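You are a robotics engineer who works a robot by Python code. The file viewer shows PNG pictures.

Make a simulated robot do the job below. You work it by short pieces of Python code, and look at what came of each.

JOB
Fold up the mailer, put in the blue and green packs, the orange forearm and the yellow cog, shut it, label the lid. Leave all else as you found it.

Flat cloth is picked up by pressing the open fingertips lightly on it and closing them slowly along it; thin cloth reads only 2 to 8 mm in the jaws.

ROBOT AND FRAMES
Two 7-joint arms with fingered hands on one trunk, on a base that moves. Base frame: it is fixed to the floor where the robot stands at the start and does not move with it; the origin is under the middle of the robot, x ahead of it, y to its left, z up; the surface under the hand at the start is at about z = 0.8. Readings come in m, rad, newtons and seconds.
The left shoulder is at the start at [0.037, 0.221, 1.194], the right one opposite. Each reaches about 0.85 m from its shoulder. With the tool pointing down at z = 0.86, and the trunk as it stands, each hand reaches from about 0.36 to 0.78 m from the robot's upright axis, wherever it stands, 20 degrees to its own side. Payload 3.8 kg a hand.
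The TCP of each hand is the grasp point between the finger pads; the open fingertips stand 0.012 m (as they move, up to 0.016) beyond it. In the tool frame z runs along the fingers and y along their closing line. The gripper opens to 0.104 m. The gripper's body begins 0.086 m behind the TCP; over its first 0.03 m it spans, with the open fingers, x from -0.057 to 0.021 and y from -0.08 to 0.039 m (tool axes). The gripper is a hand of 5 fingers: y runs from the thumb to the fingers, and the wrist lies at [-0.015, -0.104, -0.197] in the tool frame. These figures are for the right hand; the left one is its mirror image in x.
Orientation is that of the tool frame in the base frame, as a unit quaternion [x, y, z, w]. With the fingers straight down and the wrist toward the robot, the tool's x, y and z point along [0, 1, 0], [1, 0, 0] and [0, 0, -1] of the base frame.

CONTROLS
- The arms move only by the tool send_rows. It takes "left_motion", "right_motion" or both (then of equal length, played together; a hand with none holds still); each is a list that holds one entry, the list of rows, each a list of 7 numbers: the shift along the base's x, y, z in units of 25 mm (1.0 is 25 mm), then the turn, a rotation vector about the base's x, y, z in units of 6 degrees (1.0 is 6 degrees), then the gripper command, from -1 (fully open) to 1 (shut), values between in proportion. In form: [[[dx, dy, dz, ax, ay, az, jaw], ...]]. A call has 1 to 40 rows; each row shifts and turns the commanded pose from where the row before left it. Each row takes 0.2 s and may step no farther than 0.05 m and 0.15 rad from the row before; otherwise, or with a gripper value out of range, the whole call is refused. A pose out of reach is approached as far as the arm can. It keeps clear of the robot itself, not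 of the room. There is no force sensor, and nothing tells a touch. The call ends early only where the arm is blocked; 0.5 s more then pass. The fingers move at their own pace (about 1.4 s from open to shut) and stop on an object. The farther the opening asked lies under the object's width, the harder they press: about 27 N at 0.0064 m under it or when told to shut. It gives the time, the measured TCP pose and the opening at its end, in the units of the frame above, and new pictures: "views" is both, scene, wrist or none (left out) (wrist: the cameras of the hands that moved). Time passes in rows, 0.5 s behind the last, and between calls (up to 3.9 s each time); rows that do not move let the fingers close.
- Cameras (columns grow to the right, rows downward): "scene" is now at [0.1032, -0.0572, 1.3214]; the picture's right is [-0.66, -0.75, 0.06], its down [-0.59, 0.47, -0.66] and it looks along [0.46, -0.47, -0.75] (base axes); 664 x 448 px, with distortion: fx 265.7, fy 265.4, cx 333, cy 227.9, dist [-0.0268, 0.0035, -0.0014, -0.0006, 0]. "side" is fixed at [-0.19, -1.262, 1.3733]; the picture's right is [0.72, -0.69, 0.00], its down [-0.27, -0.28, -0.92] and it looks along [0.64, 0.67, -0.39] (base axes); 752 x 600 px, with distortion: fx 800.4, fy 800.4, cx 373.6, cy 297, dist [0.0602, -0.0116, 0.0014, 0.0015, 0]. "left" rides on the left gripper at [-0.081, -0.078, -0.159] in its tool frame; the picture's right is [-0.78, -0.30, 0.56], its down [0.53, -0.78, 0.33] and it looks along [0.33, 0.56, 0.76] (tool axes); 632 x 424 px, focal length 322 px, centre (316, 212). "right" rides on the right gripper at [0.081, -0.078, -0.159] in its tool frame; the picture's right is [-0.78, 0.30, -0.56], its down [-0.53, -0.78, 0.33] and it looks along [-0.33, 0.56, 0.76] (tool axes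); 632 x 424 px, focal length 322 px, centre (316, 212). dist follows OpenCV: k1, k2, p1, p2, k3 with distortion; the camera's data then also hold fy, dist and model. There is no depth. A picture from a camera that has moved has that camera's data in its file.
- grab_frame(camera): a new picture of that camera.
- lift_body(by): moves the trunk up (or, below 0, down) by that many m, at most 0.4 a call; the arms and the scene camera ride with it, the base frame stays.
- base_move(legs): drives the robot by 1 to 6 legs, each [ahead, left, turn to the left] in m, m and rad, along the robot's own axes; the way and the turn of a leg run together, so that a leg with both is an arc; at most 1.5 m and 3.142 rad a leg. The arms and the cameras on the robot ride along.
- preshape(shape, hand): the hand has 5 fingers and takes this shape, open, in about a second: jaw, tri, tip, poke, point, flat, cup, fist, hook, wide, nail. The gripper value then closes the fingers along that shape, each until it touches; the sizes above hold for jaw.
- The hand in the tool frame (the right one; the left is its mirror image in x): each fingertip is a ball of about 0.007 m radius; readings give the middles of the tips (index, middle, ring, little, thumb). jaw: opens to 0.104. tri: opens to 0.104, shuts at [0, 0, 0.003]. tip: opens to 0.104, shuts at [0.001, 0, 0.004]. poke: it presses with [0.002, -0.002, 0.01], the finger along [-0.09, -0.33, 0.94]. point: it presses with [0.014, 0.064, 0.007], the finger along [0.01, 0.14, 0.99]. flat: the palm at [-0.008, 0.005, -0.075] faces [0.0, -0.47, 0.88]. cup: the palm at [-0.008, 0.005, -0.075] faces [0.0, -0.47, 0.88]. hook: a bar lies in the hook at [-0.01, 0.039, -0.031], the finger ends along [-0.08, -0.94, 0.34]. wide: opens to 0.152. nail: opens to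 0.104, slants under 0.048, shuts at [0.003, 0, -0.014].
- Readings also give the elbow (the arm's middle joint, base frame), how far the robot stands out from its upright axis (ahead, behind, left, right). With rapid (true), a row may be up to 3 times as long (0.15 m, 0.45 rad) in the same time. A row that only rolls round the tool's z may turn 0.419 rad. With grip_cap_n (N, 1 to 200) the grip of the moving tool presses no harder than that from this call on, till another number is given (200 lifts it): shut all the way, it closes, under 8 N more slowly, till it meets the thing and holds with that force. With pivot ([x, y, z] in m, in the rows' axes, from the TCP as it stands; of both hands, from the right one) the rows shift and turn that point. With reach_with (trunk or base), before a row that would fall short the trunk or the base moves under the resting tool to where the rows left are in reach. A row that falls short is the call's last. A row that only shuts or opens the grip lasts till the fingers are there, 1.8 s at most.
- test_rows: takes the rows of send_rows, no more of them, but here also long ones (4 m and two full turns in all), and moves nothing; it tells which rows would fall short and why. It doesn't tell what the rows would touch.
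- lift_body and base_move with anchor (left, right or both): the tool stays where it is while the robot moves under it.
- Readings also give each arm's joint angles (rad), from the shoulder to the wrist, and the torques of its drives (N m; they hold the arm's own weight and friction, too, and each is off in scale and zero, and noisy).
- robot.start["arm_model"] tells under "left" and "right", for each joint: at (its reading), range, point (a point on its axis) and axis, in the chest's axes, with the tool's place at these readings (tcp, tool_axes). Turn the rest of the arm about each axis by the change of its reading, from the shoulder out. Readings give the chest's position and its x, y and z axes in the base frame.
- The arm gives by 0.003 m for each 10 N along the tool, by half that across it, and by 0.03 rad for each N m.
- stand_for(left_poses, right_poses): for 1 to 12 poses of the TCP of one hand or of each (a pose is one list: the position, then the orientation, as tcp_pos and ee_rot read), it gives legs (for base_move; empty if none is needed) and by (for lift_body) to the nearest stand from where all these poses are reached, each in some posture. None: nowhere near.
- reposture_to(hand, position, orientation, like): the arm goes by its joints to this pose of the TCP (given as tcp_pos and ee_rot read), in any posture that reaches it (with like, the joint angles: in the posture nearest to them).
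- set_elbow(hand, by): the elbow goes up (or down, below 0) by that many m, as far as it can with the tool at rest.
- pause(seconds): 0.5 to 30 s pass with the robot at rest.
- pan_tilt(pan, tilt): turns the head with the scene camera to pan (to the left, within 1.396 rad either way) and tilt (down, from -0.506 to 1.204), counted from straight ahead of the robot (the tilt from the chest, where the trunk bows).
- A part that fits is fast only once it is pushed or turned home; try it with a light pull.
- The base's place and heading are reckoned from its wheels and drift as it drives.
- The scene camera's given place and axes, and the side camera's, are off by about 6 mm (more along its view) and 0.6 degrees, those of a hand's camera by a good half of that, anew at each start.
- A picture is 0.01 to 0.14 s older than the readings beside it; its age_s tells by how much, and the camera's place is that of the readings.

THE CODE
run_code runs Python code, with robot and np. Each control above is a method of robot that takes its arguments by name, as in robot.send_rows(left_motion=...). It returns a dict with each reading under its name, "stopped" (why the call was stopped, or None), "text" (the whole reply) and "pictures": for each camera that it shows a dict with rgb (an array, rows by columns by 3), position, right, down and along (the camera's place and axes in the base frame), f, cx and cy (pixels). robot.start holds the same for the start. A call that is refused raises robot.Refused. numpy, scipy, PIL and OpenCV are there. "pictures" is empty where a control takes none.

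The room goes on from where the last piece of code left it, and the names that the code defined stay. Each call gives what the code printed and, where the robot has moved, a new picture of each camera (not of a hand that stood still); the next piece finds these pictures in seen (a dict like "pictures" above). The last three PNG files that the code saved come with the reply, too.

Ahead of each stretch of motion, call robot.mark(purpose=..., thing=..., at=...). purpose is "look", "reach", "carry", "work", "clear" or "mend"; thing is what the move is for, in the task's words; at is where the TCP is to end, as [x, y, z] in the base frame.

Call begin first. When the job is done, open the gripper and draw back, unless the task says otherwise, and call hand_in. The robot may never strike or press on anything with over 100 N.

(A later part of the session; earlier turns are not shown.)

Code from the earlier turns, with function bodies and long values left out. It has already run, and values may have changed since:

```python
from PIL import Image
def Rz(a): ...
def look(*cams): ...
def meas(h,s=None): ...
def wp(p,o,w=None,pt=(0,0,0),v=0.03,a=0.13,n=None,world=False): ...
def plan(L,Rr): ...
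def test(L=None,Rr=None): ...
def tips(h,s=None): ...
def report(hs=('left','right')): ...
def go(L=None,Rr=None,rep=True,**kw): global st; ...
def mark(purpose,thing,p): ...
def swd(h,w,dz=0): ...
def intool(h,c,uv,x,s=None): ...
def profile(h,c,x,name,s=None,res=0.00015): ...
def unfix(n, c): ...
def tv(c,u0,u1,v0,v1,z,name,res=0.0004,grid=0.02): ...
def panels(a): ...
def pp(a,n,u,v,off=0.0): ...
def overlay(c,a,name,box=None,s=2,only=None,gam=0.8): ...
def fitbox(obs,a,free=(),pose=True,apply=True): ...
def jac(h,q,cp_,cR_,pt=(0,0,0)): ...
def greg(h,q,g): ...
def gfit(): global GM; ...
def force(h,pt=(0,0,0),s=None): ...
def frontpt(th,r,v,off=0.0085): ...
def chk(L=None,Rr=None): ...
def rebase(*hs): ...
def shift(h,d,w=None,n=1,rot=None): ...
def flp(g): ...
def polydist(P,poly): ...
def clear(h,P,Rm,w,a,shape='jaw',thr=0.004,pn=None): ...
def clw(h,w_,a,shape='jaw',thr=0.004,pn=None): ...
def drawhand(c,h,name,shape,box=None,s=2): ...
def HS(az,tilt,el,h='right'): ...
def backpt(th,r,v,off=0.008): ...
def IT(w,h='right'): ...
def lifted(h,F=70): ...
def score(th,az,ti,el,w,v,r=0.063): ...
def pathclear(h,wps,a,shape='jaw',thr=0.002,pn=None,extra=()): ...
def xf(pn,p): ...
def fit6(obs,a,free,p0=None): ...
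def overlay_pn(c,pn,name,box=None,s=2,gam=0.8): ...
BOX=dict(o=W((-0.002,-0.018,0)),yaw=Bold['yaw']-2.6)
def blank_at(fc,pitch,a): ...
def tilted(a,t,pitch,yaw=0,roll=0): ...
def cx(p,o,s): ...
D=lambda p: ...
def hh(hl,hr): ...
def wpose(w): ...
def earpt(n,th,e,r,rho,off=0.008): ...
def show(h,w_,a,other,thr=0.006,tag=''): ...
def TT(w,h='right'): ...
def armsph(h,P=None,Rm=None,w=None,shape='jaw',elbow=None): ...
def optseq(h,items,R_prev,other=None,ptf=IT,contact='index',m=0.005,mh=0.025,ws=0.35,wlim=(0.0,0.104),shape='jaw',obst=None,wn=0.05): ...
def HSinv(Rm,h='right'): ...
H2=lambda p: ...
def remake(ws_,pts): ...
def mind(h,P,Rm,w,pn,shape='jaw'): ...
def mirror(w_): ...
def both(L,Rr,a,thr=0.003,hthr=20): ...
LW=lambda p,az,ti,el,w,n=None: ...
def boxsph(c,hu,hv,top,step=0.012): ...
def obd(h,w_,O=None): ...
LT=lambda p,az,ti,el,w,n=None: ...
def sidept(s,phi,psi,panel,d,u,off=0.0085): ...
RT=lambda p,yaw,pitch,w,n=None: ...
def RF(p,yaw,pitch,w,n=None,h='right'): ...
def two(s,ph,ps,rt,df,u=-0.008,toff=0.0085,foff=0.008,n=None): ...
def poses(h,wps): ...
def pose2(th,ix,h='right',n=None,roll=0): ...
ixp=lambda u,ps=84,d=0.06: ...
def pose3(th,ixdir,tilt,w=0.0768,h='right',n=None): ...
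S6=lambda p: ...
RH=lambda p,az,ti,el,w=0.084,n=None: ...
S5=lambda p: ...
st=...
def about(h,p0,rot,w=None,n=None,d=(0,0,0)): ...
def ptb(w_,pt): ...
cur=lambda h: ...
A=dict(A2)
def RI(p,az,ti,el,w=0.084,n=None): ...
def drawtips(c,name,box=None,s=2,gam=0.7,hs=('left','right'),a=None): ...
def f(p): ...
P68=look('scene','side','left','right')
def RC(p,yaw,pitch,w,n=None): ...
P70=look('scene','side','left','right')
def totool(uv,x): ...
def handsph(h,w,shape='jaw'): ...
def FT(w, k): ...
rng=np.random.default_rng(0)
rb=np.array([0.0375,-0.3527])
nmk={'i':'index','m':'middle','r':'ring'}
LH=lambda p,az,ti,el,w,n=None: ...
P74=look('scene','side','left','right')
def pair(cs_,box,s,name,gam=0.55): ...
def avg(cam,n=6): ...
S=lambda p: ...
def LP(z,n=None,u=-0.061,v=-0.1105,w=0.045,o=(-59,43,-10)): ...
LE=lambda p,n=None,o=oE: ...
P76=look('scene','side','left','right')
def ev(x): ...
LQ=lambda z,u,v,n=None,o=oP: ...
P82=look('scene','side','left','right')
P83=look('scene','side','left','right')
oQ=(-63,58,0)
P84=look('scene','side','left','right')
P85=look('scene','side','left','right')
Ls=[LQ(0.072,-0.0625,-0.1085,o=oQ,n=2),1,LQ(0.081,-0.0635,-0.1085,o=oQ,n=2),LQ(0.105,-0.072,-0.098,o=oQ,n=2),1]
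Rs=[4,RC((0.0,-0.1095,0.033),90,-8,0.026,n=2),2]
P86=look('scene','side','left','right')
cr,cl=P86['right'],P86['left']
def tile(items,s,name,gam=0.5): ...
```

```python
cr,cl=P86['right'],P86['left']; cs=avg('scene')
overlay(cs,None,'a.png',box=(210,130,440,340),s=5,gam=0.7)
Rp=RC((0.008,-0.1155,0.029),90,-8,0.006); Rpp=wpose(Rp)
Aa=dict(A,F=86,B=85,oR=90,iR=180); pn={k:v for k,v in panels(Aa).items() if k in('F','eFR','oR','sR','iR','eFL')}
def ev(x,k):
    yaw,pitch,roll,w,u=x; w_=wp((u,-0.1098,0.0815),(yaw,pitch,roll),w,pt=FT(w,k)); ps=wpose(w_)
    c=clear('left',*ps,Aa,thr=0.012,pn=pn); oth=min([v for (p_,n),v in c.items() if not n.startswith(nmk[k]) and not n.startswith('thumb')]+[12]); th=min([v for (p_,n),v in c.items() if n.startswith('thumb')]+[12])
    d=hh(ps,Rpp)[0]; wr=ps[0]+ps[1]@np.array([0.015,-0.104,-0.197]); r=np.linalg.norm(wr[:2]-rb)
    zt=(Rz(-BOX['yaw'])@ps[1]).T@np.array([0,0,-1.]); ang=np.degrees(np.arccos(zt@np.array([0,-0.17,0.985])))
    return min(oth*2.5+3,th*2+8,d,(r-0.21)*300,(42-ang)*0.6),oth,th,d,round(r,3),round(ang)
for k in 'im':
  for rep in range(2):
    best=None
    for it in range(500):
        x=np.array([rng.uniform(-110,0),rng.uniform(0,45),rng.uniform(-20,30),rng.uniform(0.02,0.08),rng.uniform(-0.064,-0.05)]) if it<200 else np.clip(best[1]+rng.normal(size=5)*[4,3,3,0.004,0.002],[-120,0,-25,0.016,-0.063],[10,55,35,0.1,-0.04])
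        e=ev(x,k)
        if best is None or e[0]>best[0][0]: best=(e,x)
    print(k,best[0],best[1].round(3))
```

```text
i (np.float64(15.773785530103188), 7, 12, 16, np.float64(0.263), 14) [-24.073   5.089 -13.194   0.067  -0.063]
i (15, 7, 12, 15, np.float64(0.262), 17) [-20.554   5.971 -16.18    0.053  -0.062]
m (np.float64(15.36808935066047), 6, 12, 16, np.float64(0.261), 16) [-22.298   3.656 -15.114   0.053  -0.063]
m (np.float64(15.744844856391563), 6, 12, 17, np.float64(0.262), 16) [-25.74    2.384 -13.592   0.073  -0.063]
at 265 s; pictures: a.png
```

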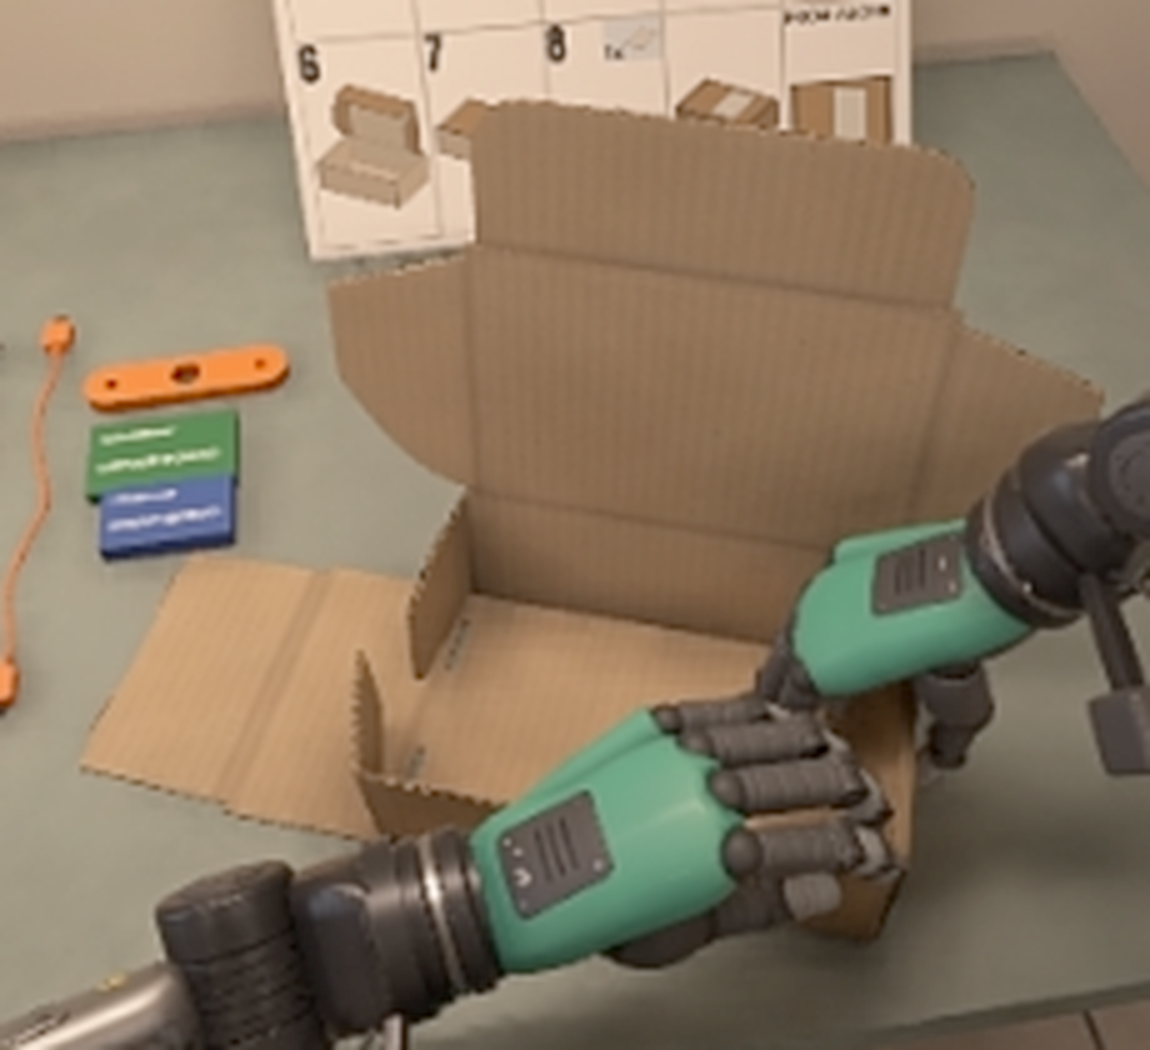

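```python
S2=lambda p:cx(p,(210,130),5)
obs=[(cr,H2((371,455)),'base',-.074,-.1175),(cr,H2((434,383)),'oR',-.074,-.191),(cr,H2((871,245)),'base',.073,.112),(cr,H2((1018,189)),'B',.149,.109),(cr,H2((843,229)),'base',.055,.109),(cr,H2((805,189)),'base',.024,.109),(cr,H2((417,358)),'F',-.149,-.113),(cr,H2((914,705)),'oR',.074,-.191),
(cl,H2((812,752)),'base',-.074,-.1165),
(cs,S2((872,940)),'base',-.074,-.1165),(cs,S2((422,746)),'base',-.024,.109),(cs,S2((466,621)),'base',.055,.109),(cs,S2((958,311)),'lid',.293,-.105),(cs,S2((468,248)),'lid',.293,.105),(cs,S2((82,768)),'iL',-.068,.272),(cs,S2((190,557)),'iL',.068,.272),(cs,S2((360,772)),'F',-.149,.113),(cs,S2((467,487)),'B',.149,.113)]
fitbox(obs,A,free=('F','B','lid','oR')); print(BOX); report()
wq=0.055; oV=(-24,8,-10)
LV=lambda z,u=-0.061,v=-0.1098,n=None,o=oV,w=wq: wp((u,v,z),o,w,pt=FT(w,'m'),n=n)
Rp=RC((0.006,-0.1155,0.029),90,-8,0.006,n=3)
Ls=[LV(0.125,u=-0.075,v=-0.095,o=(-48,40,-4),w=0.035),LV(0.112,u=-0.066,v=-0.106),LV(0.094,n=2)]
Aa=dict(A,oR=90,iR=180)
show('left',LV(0.082),Aa,wpose(Rp),thr=0.008)
both(Ls,None,Aa,thr=0.004,hthr=14); chk(Ls+[LV(0.07)],[Rp])
```

```text
shift [ 0.0027 -0.0017] turn -1.37 {'F': np.float64(85.3), 'B': np.float64(84.6), 'lid': np.float64(-3.1), 'oR': np.float64(89.8)} res [1.8 2.7 1.7 2.4 2.  0.5 2.5 2.2 5.5 0.7 1.4 0.7 0.7 1.2 1.5 0.6 1.8 2. ]
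{'o': array([ 0.4663, -0.4628,  0.8014]), 'yaw': np.float64(-23.83416560481592)}
left tcp [-0.0893 -0.0909  0.0935] err mm [-1.1  1.1 -0.1] deg 0.6 w 0.0176 
   index [-0.0889 -0.1044  0.1054] thumb [-0.0926 -0.0851  0.0781] elbow [-0.41  0.32  0.22] 
   q [0.328, 0.658, -1.121, 1.751, -0.147, 0.449, 0.67] tau [7.03, 1.54, 4.94, 6.12, 0.41, 1.06, 0.2]
right tcp [-0.0008 -0.1068  0.0335] err mm [-0.6  1.   0.5] deg 0.3 w 0.0288 
   index [-0.0074 -0.0832  0.0257] thumb [ 0.0004 -0.1289  0.0333] elbow [-0.16 -0.45  0.32] 
   q [0.887, 0.852, -1.269, 1.721, -1.763, 0.965, 2.477] tau [12.6, 3.75, 4.99, 1.36, 0.29, -0.47, 0.02]
 [-0.061 -0.11   0.082] 0.364 (17, 'little', 'palm0') {'eFR:middle_tip': 1, 'oR:middle_tip': 1, 'oR:index_tip': 5, 'sR:middle': 7, 'sR:middle_tip': -2, 'sR:index_tip': 5, 'iR:middle': 8, 'iR:middle_tip': -1}
11 (12, 'little', 'palm0') L {} R {}
13 rows: ok
at 265 s; pictures: scene, side
```

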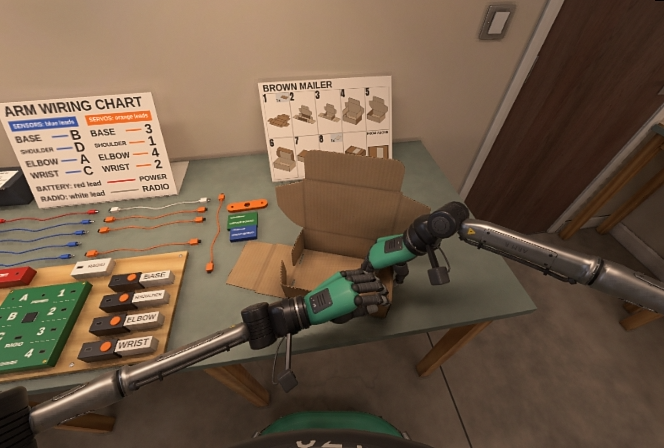

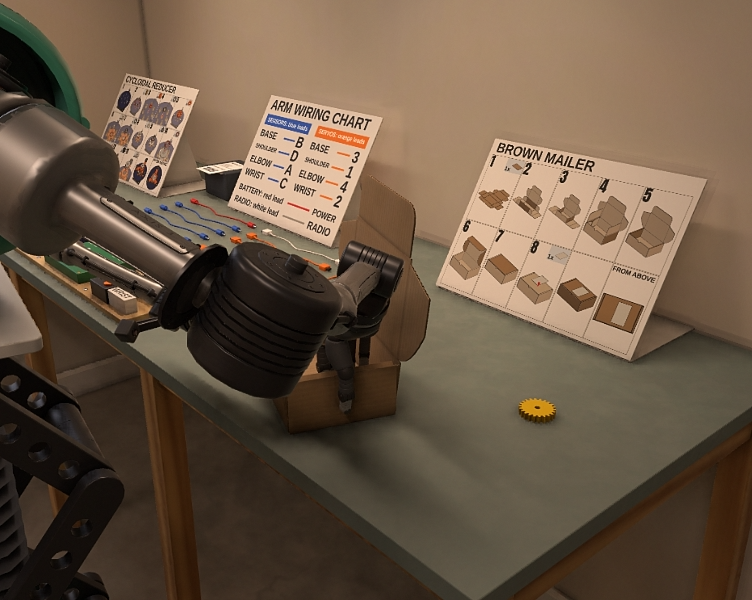

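```python
mark('mend','mailer: press the top of the right wall down',Ls[-1])
go(Ls+[1],[Rp])
print(force('left'),force('right')); print(tips('left')); print(tips('right'))
P87=look('scene','side','left','right')
cr,cl=P87['right'],P87['left']
drawtips(cl,'b.png',s=2,gam=0.5,hs=('left',),a=Aa)
drawtips(cr,'c.png',box=(180,100,380,260),s=6,gam=0.55,hs=('left',),a=Aa)
```

```text
left tcp [-0.0981 -0.1042  0.0924] err mm [-0.9  1.4 -3.1] deg 0.6 w 0.0547 
   index [-0.0673 -0.1231  0.0931] thumb [-0.1304 -0.0915  0.0854] elbow [-0.34  0.28  0.22] 
   q [0.548, 0.463, -1.239, 2.117, 0.206, -1.131, 0.86] tau [7.87, -1.52, 5.04, 6.26, -0.48, 0.83, 0.24]
right tcp [ 0.0073 -0.1146  0.0297] err mm [1.3 0.9 0.7] deg 0.4 w 0.0135 
   index [ 0.0017 -0.1025  0.0248] thumb [ 0.0063 -0.1219  0.0301] elbow [-0.17 -0.45  0.32] 
   q [0.88, 0.86, -1.262, 1.7, -1.752, 0.955, 2.466] tau [12.72, 3.42, 5.16, 1.46, 0.42, -0.65, 0.07]
(array([0.3, 0.2, 0.2]), array([-0.71, -0.15, -0.17,  0.24, -0.15, -0.03,  0.04])) (array([-0.5, -1.4,  2.2]), array([ 1.27,  0.16, -0.94, -0.44,  0.09, -0.04,  0.05]))
[[-0.0673 -0.1231  0.0931]
 [-0.0618 -0.1088  0.0911]
 [-0.0547 -0.0927  0.0927]
 [-0.0483 -0.0788  0.1014]
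 [-0.1304 -0.0915  0.0854]]
[[ 0.0017 -0.1025  0.0248]
 [ 0.0187 -0.1016  0.0242]
 [ 0.0342 -0.1008  0.0278]
 [ 0.0494 -0.0993  0.0392]
 [ 0.0063 -0.1219  0.0301]]
at 268 s; pictures: scene, right, left, side, b.png, c.png
```

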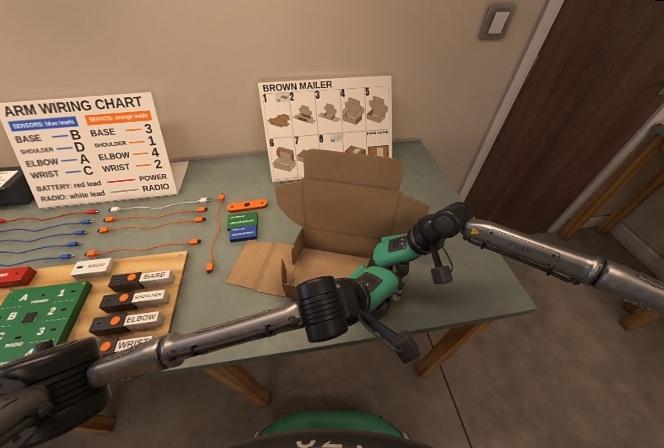

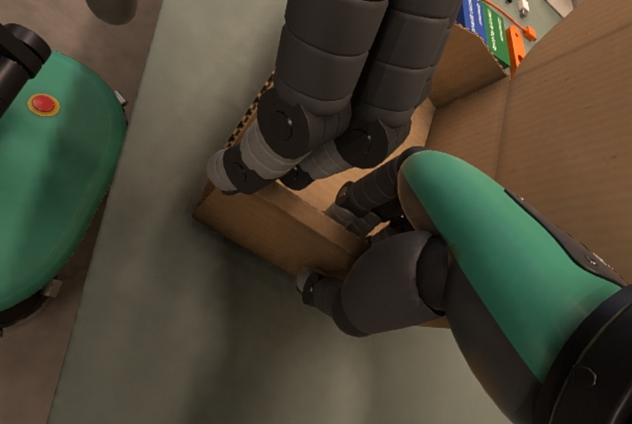

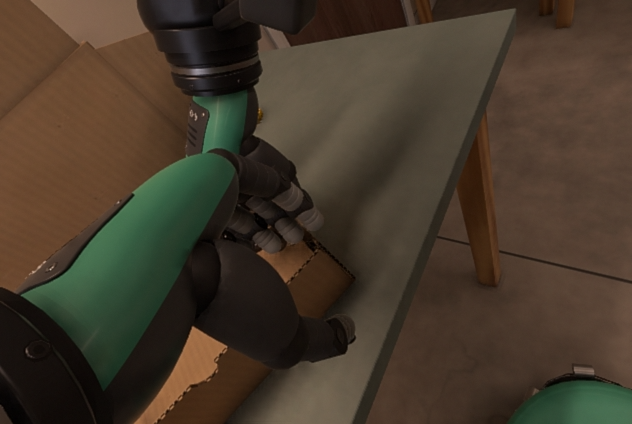

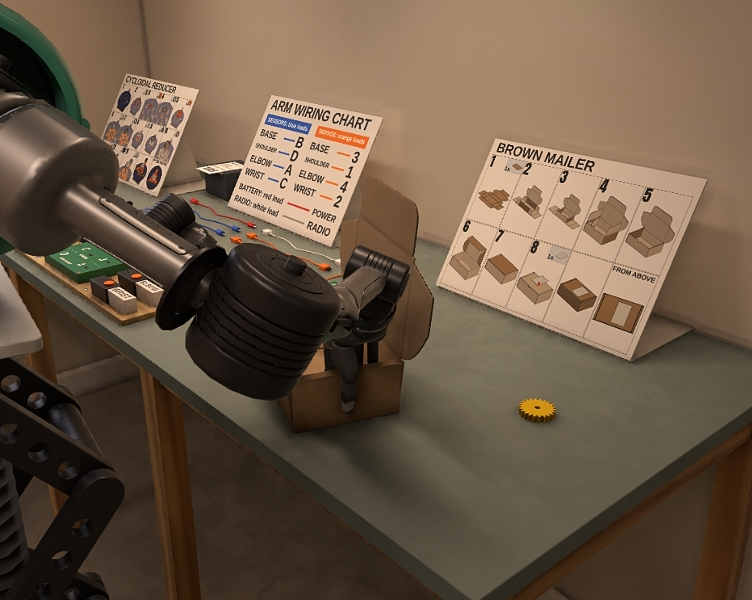

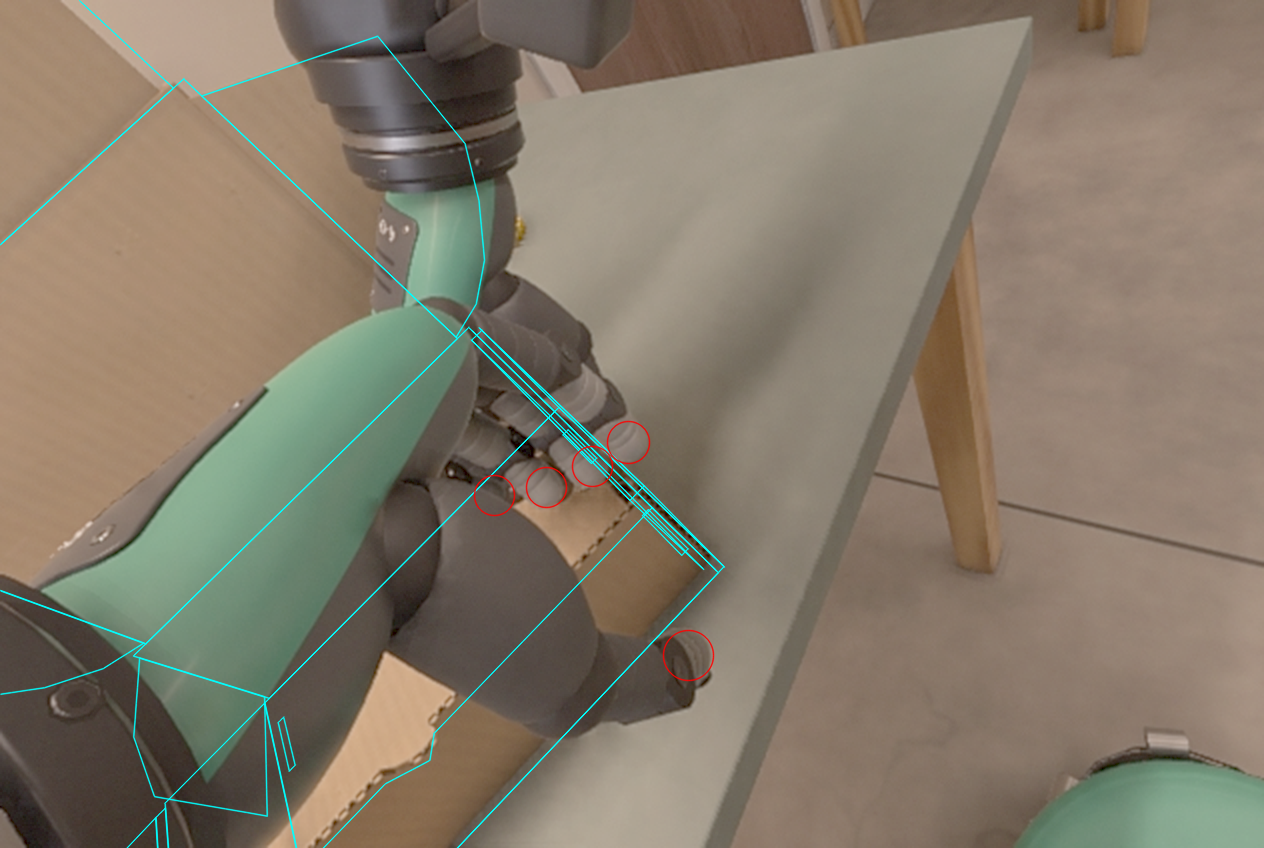

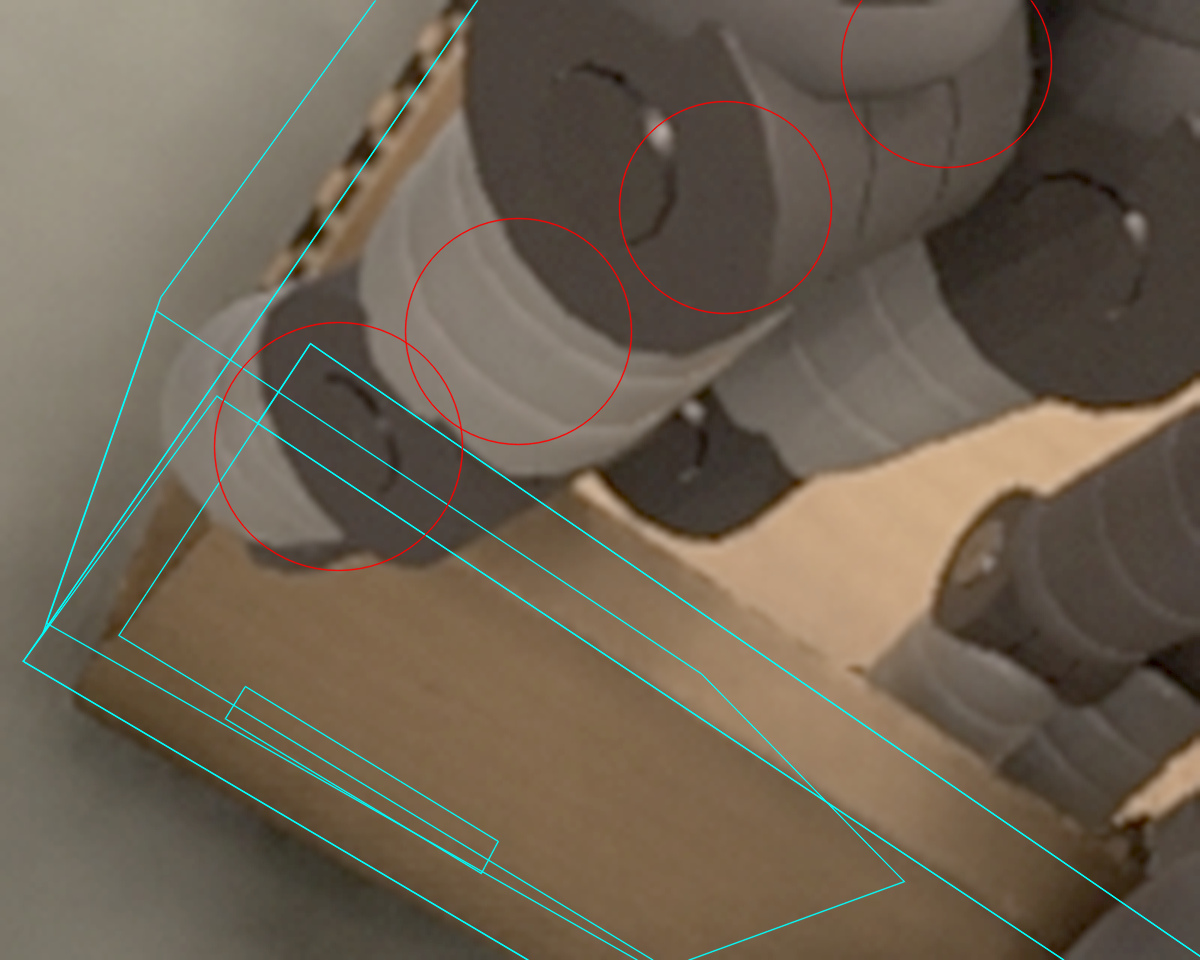

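```python
import inspect
P88=look('scene','side','left','right')
drawtips(P88['scene'],'a.png',(180,100,480,340),4,gam=0.7,a=A)
drawtips(P88['right'],'b.png',None,2,gam=0.6,a=A)
drawtips(P88['left'],'c.png',None,2,gam=0.6,a=A)
report()
print(force('left'),force('right'))
```

```text
left tcp [-0.0981 -0.1042  0.0924] err mm [-0.9  1.4 -3.1] deg 0.6 w 0.0547 
   index [-0.0673 -0.1231  0.0931] thumb [-0.1304 -0.0915  0.0854] elbow [-0.34  0.28  0.22] 
   q [0.548, 0.463, -1.239, 2.117, 0.206, -1.131, 0.86] tau [7.87, -1.52, 5.04, 6.26, -0.48, 0.83, 0.24]
right tcp [ 0.0073 -0.1146  0.0297] err mm [1.3 0.9 0.7] deg 0.4 w 0.0135 
   index [ 0.0017 -0.1025  0.0248] thumb [ 0.0063 -0.1219  0.0301] elbow [-0.17 -0.45  0.32] 
   q [0.88, 0.86, -1.262, 1.7, -1.752, 0.955, 2.466] tau [12.72, 3.42, 5.16, 1.46, 0.42, -0.65, 0.07]
(array([0.3, 0.2, 0.2]), array([-0.71, -0.15, -0.17,  0.24, -0.15, -0.03,  0.04])) (array([-0.5, -1.4,  2.2]), array([ 1.27,  0.16, -0.94, -0.44,  0.09, -0.04,  0.05]))
at 268 s; pictures: a.png, b.png, c.png
```

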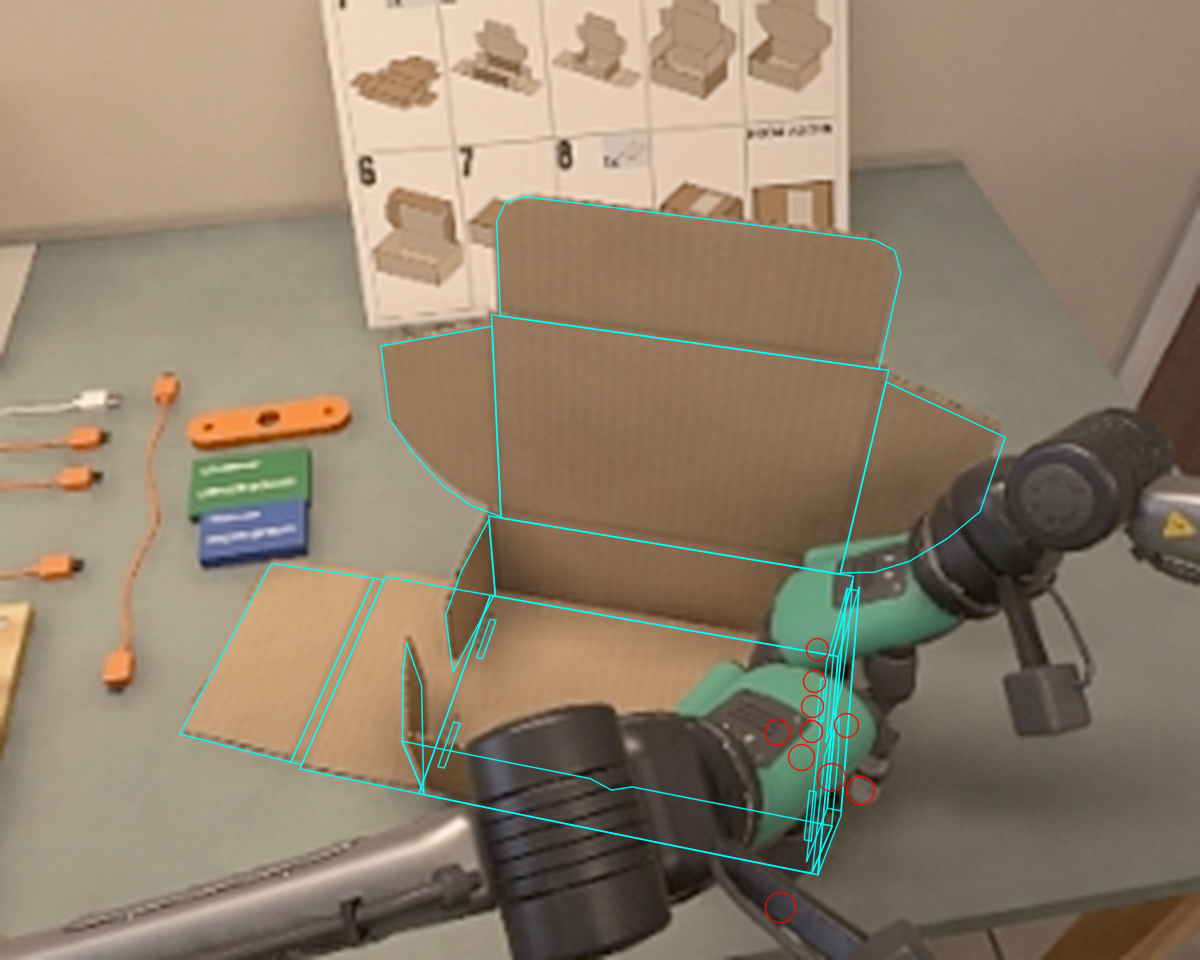

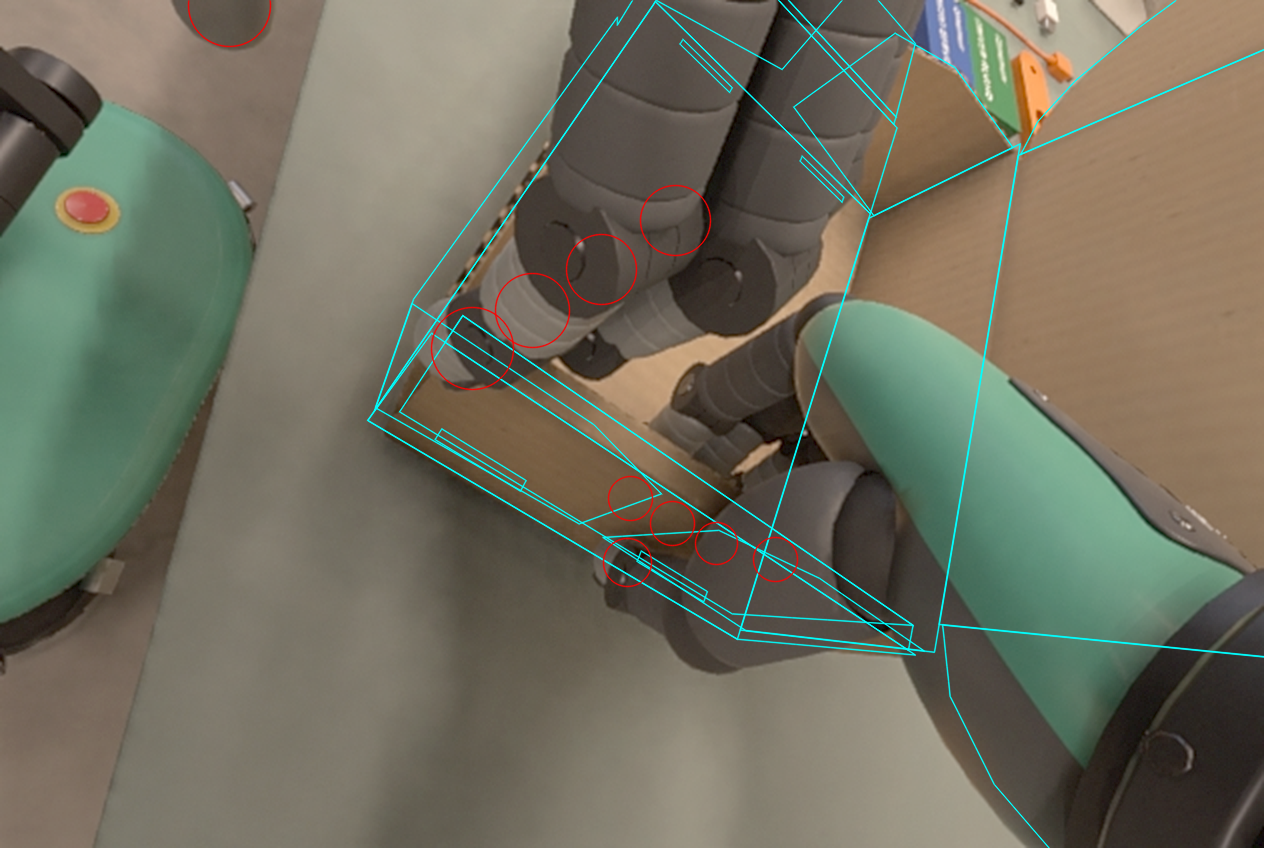

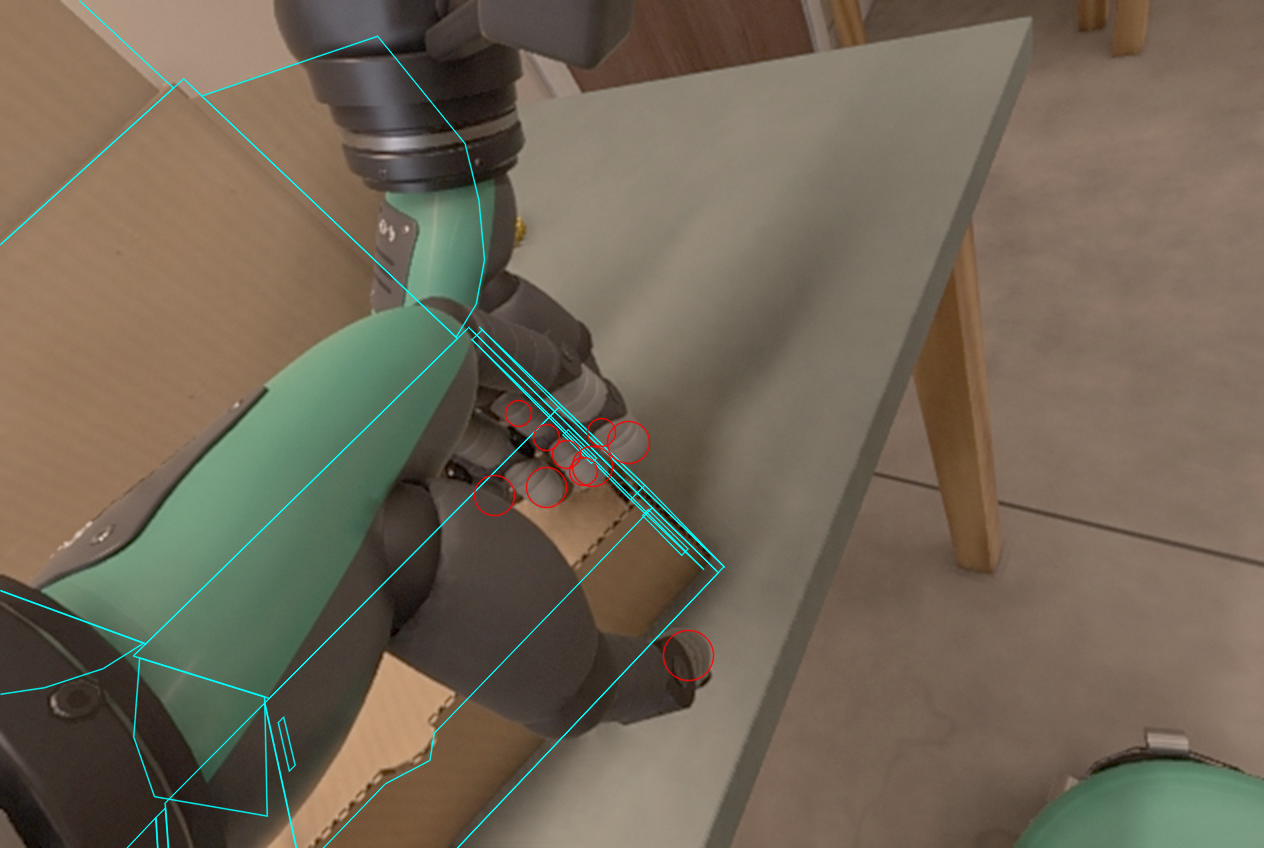

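```python
Pa={n:avg(n,4) for n in ['scene','side','left','right']}
overlay(Pa['left'],None,'a.png',(270,220,400,330),8,gam=0.5)
overlay(Pa['right'],None,'b.png',(170,130,340,300),6,gam=0.5)
overlay(Pa['side'],A,'c.png',(330,180,600,420),4,gam=0.6)
```

```text
at 268 s; pictures: a.png, b.png, c.png
```

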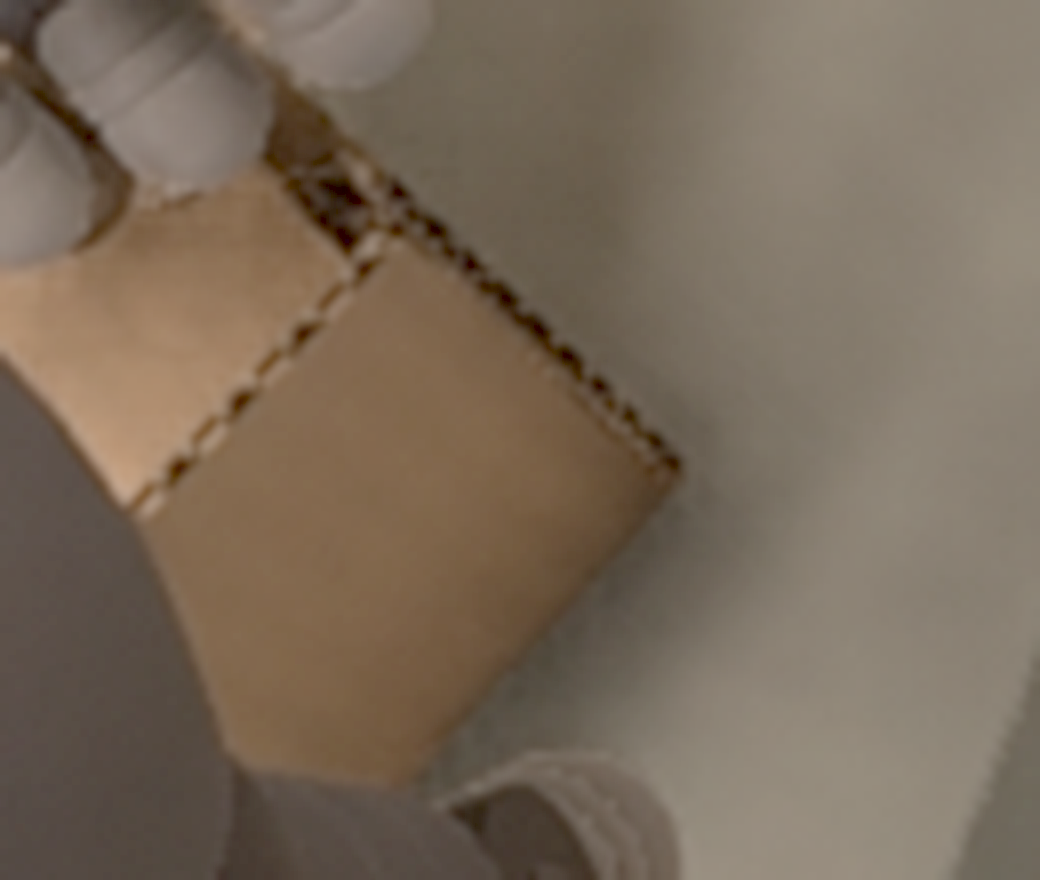

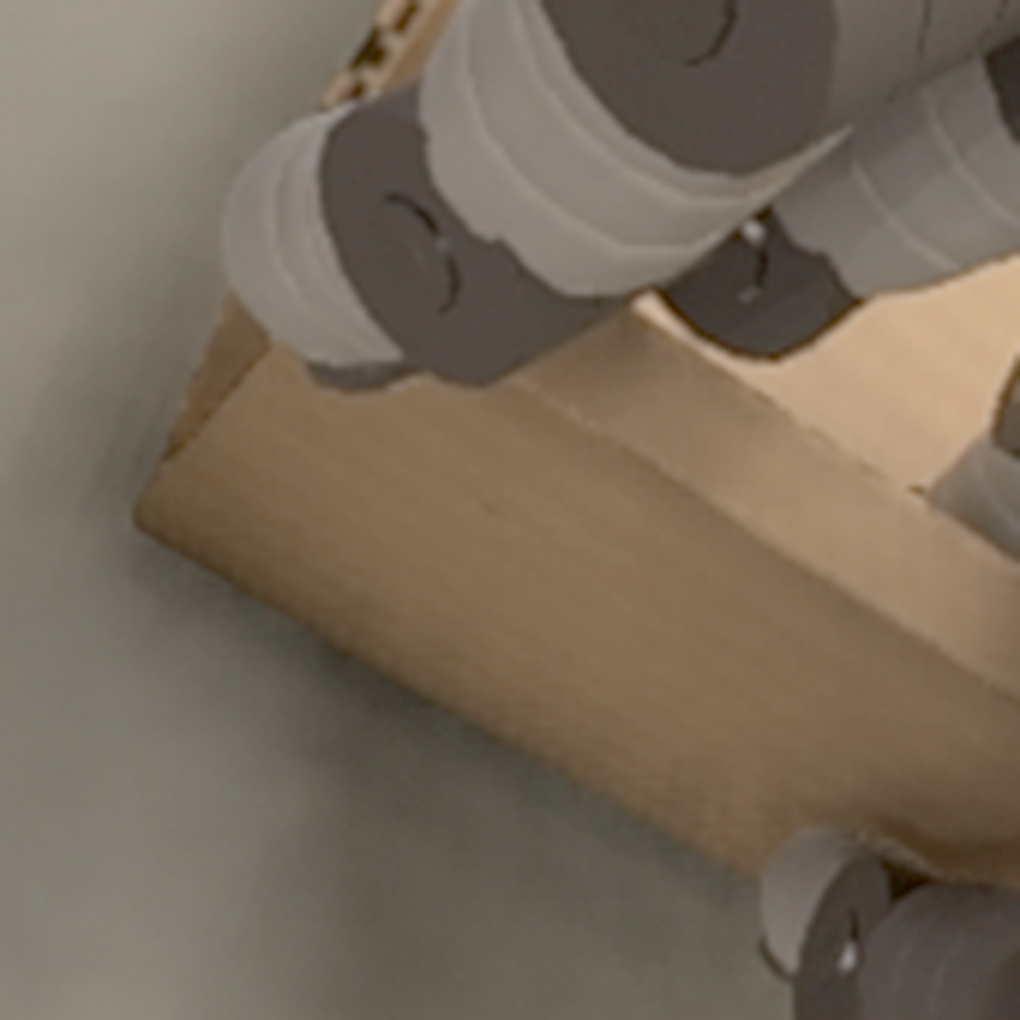

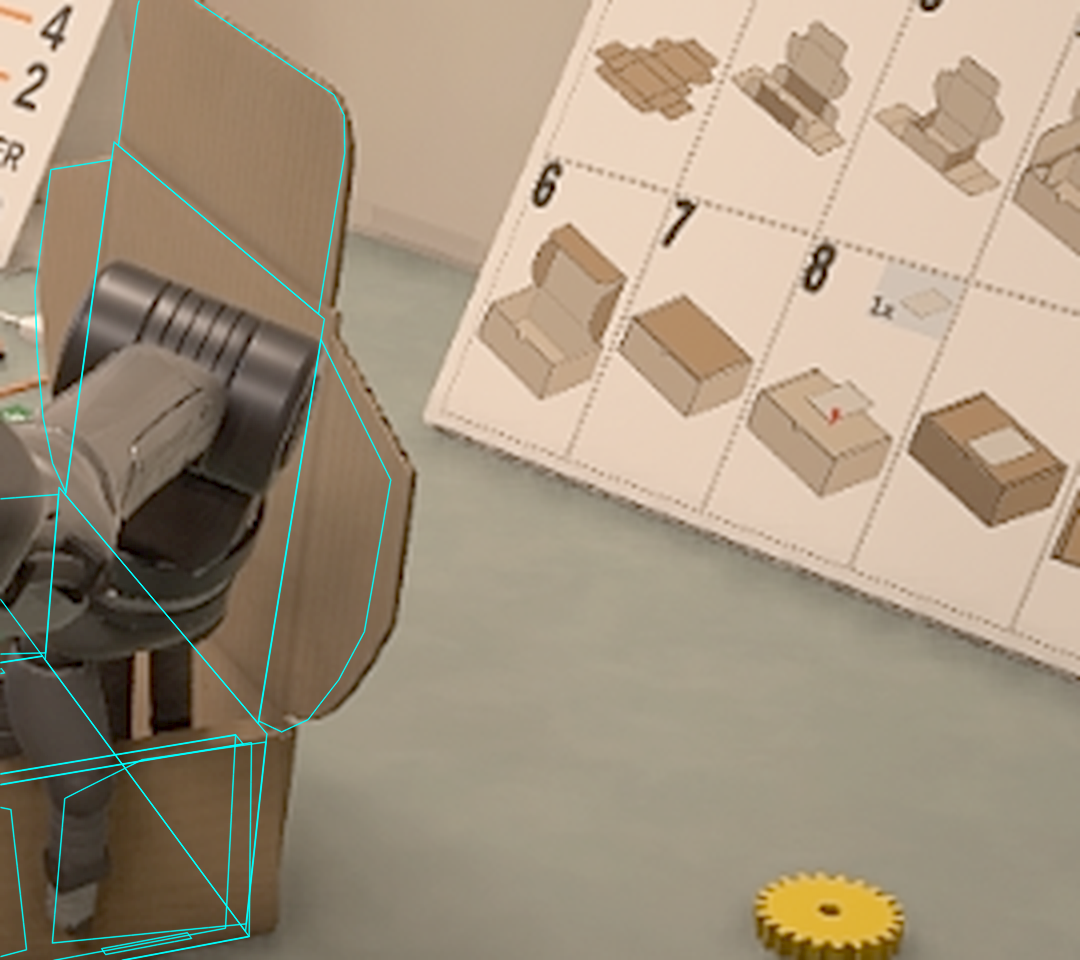

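```python
obs=[(Pa['left'],cx((682,468),(270,220),8),'base',-.075,-.1175),(Pa['right'],cx((135,520),(170,130),6),'base',-.075,-.1175),(Pa['side'],cx((275,930),(330,180),4),'base',.075,-.1175),
(Pa['scene'],cx((180,734),(180,100),4),'iL',-.068,.272),(Pa['scene'],cx((272,564),(180,100),4),'iL',.068,.272),
(Pa['left'],cx((385,228),(270,220),8),'F',-.149,-.113),(Pa['side'],cx((414,470),(330,180),4),'flR',.263,-.171)]
fitbox(obs,A,('F','B'))
print(BOX)
drawtips(Pa['left'],'a.png',(230,180,400,330),6,gam=0.5,a=A)
drawtips(Pa['right'],'b.png',(170,100,370,300),5,gam=0.5,a=A)
report()
print(tips('left'))
```

```text
shift [0.0057 0.002 ] turn 0.89 {'F': np.float64(85.6), 'B': np.float64(84.3)} res [1.9 1.4 1.4 0.7 1.3 0.6 0.4]
{'o': array([ 0.4723, -0.4633,  0.8014]), 'yaw': np.float64(-22.942316814305798)}
left tcp [-0.1055 -0.1046  0.0924] err mm [-0.9  1.4 -3.1] deg 0.6 w 0.0547 
   index [-0.075  -0.1239  0.0931] thumb [-0.1376 -0.0913  0.0854] elbow [-0.34  0.29  0.22] 
   q [0.548, 0.463, -1.239, 2.117, 0.206, -1.131, 0.86] tau [7.87, -1.52, 5.04, 6.26, -0.48, 0.83, 0.24]
right tcp [-0.0003 -0.1166  0.0297] err mm [1.3 0.8 0.7] deg 0.4 w 0.0135 
   index [-0.0057 -0.1044  0.0248] thumb [-0.0014 -0.1238  0.0301] elbow [-0.18 -0.45  0.32] 
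   q [0.88, 0.86, -1.262, 1.7, -1.752, 0.955, 2.466] tau [12.72, 3.42, 5.16, 1.46, 0.42, -0.65, 0.07]
[[-0.075  -0.1239  0.0931]
 [-0.0693 -0.1097  0.0911]
 [-0.0619 -0.0937  0.0927]
 [-0.0553 -0.0799  0.1014]
 [-0.1376 -0.0913  0.0854]]
at 268 s; pictures: a.png, b.png
```

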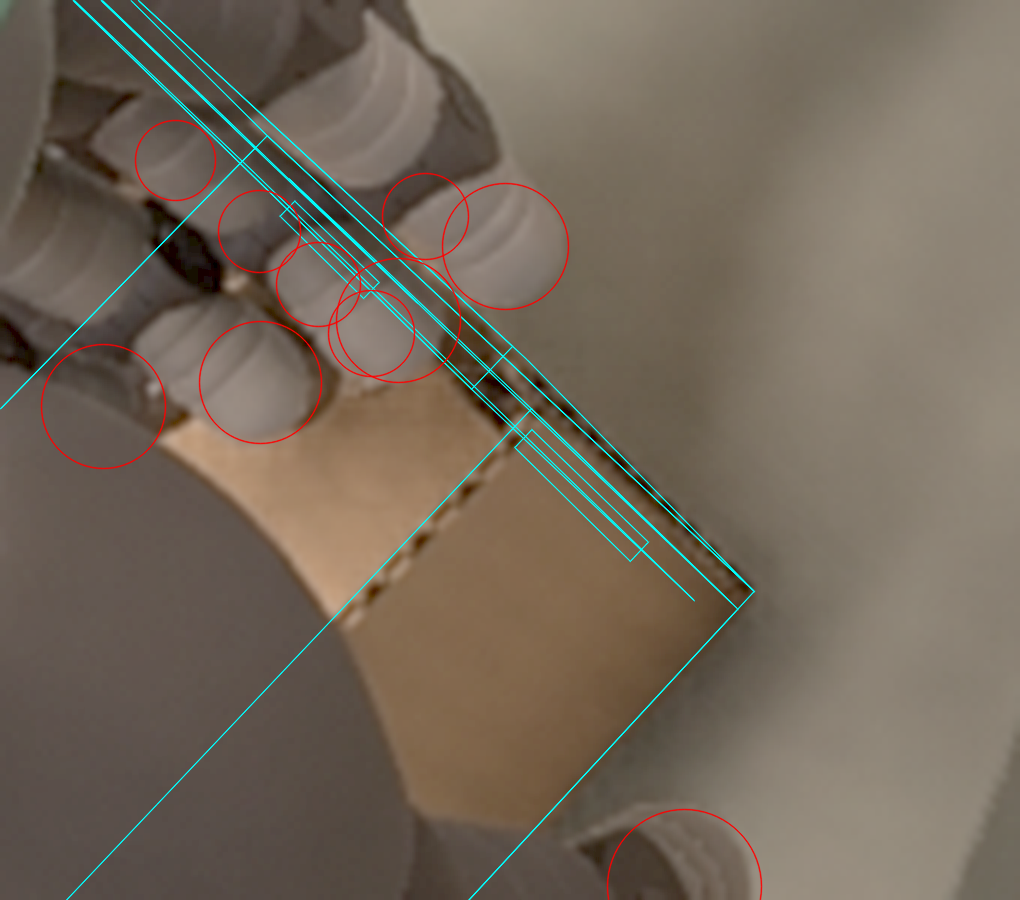

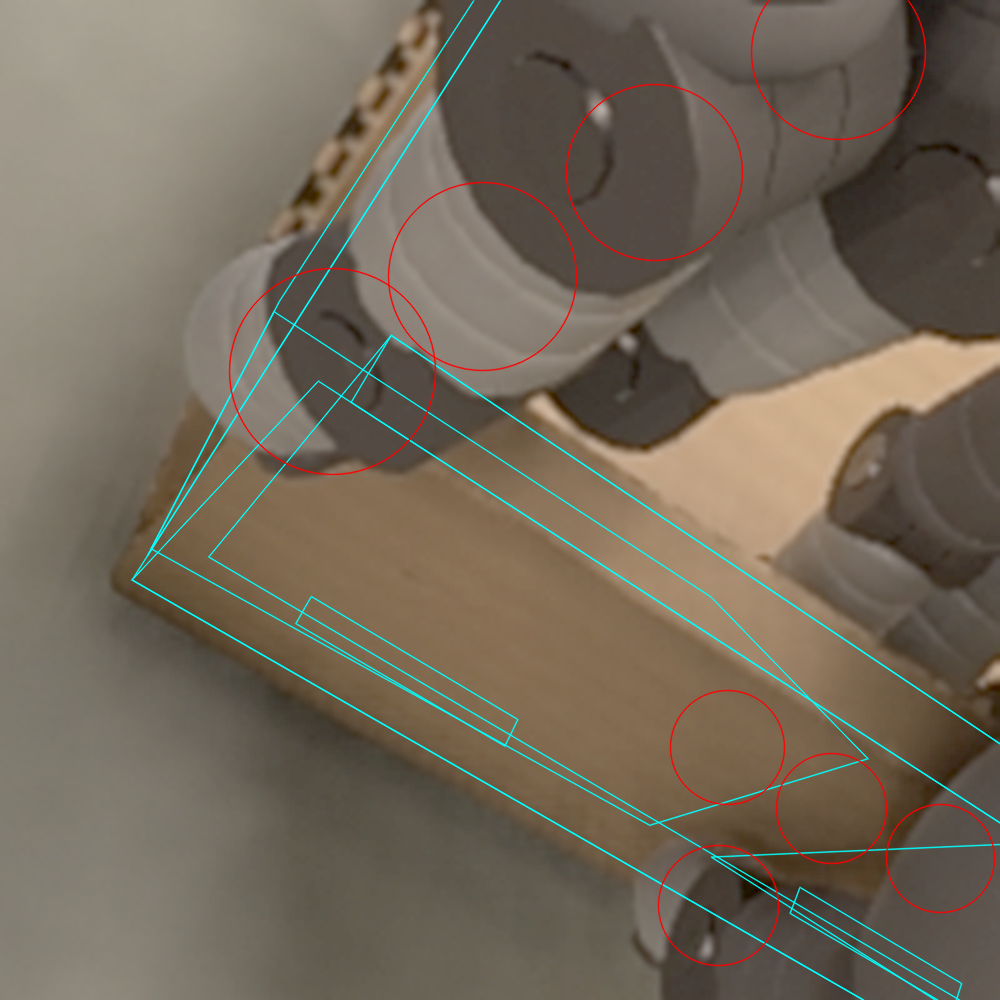

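```python
print(oV,wq)
for u in (-0.064,-0.060,-0.056,-0.052):
    for z in (0.088,0.083):
        print(u,z,hh(wpose(LV(z,u=u,v=-0.1105)),(meas('right')[0],meas('right')[1],0.0135)))
print(st['text'])
```

```text
(-24, 8, -10) 0.055
-0.064 0.088 (15, 'little', 'palm0')
-0.064 0.083 (14, 'little', 'palm0')
-0.06 0.088 (12, 'little', 'palm0')
-0.06 0.083 (11, 'little', 'palm0')
-0.056 0.088 (8, 'little', 'palm0')
-0.056 0.083 (7, 'little', 'palm0')
-0.052 0.088 (4, 'little', 'palm0')
-0.052 0.083 (3, 'little', 'palm0')
time: 267.9
left_tcp_pos: [0.3344, -0.5185, 0.8938]
left_ee_rot: [0.926, 0.362, -0.056, 0.091]
left_grip_width: 0.0547
left_shape: jaw
left_fingertips: [[-0.0047, 0.0355, 0.0048], [0.0107, 0.0348, 0.004], [0.0278, 0.0353, -0.0005], [0.0414, 0.0369, -0.0116], [-0.0003, -0.0353, 0.0026]]
left_joint angles: [0.548, 0.463, -1.239, 2.117, 0.206, -1.131, 0.86]
left_joint torques: [7.87, -1.52, 5.04, 6.26, -0.48, 0.83, 0.24]
left_elbow: [0.2678, -0.0669, 1.0246]
right_tcp_pos: [0.4266, -0.5706, 0.8311]
right_ee_rot: [0.204, 0.976, -0.07, -0.017]
right_grip_width: 0.0135
right_shape: jaw
right_fingertips: [[0.0055, 0.0127, 0.0031], [-0.0115, 0.0136, 0.0035], [-0.027, 0.0139, -0.0002], [-0.0422, 0.0136, -0.0118], [0.001, -0.0072, 0.0006]]
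right_joint angles: [0.88, 0.86, -1.262, 1.7, -1.752, 0.955, 2.466]
right_joint torques: [12.72, 3.42, 5.16, 1.46, 0.42, -0.65, 0.07]
right_elbow: [0.1318, -0.807, 1.1211]
left joints allow a turn about the tool's z of: [4.014, -1.396]
right joints allow a turn about the tool's z of: [0.349, -3.491]
trunk travel left (down, up): [-0.329, 0.127]
robot x, y, heading: [0.0374, -0.3527, -0.206]
stands out: [0.492, 0.371, 0.387, 0.499]
chest position: [0.0216, -0.3492, 1.2579]
chest axes: [[0.9777, -0.2051, -0.0445], [0.2053, 0.9787, 0.0001], [0.0435, -0.0092, 0.999]]
head pan, tilt: [0.0, 0.799]
at 268 s; pictures: none, as the robot has not moved
```

```python
uq,vq=-0.060,-0.1108
L=[LV(0.0915,uq,vq,n=2),LV(0.080,uq,vq,n=3),1]
mark('work','mailer right inner wall: press its top down',L[1])
go(L,None); print(tips('left')[:3], force('left'),force('right'), tips('right')[[0,1,4]])
P89=look('left','right','side')
drawtips(P89['left'],'a.png',(230,180,400,330),6,gam=0.5)
drawtips(P89['right'],'b.png',(170,100,370,300),5,gam=0.5)
```

```text
left tcp [-0.0949 -0.1079  0.0864] err mm [ 1.3 -1.3  4.9] deg 0.8 w 0.0548 
   index [-0.0642 -0.1269  0.0877] thumb [-0.127  -0.0951  0.0787] elbow [-0.34  0.28  0.22] 
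   q [0.543, 0.447, -1.236, 2.073, 0.18, -1.096, 0.864] tau [4.29, 0.51, 1.86, 2.85, 0.48, -0.17, 0.21]
[[-0.0642 -0.1269  0.0877]
 [-0.0591 -0.1116  0.0865]
 [-0.0514 -0.0965  0.0874]] (array([ 1.3,  1.8, 10.5]), array([-0.71, -0.05,  0.2 ,  0.1 , -0.07, -0.04,  0.12])) (array([ 0.4, -1.6,  0.7]), array([ 1.39,  0.33, -1.1 , -0.37,  0.1 , -0.07,  0.06])) [[-0.0059 -0.1044  0.0248]
 [ 0.0111 -0.1038  0.0242]
 [-0.0015 -0.1239  0.0281]]
at 269 s; pictures: scene, left, side, a.png, b.png
```

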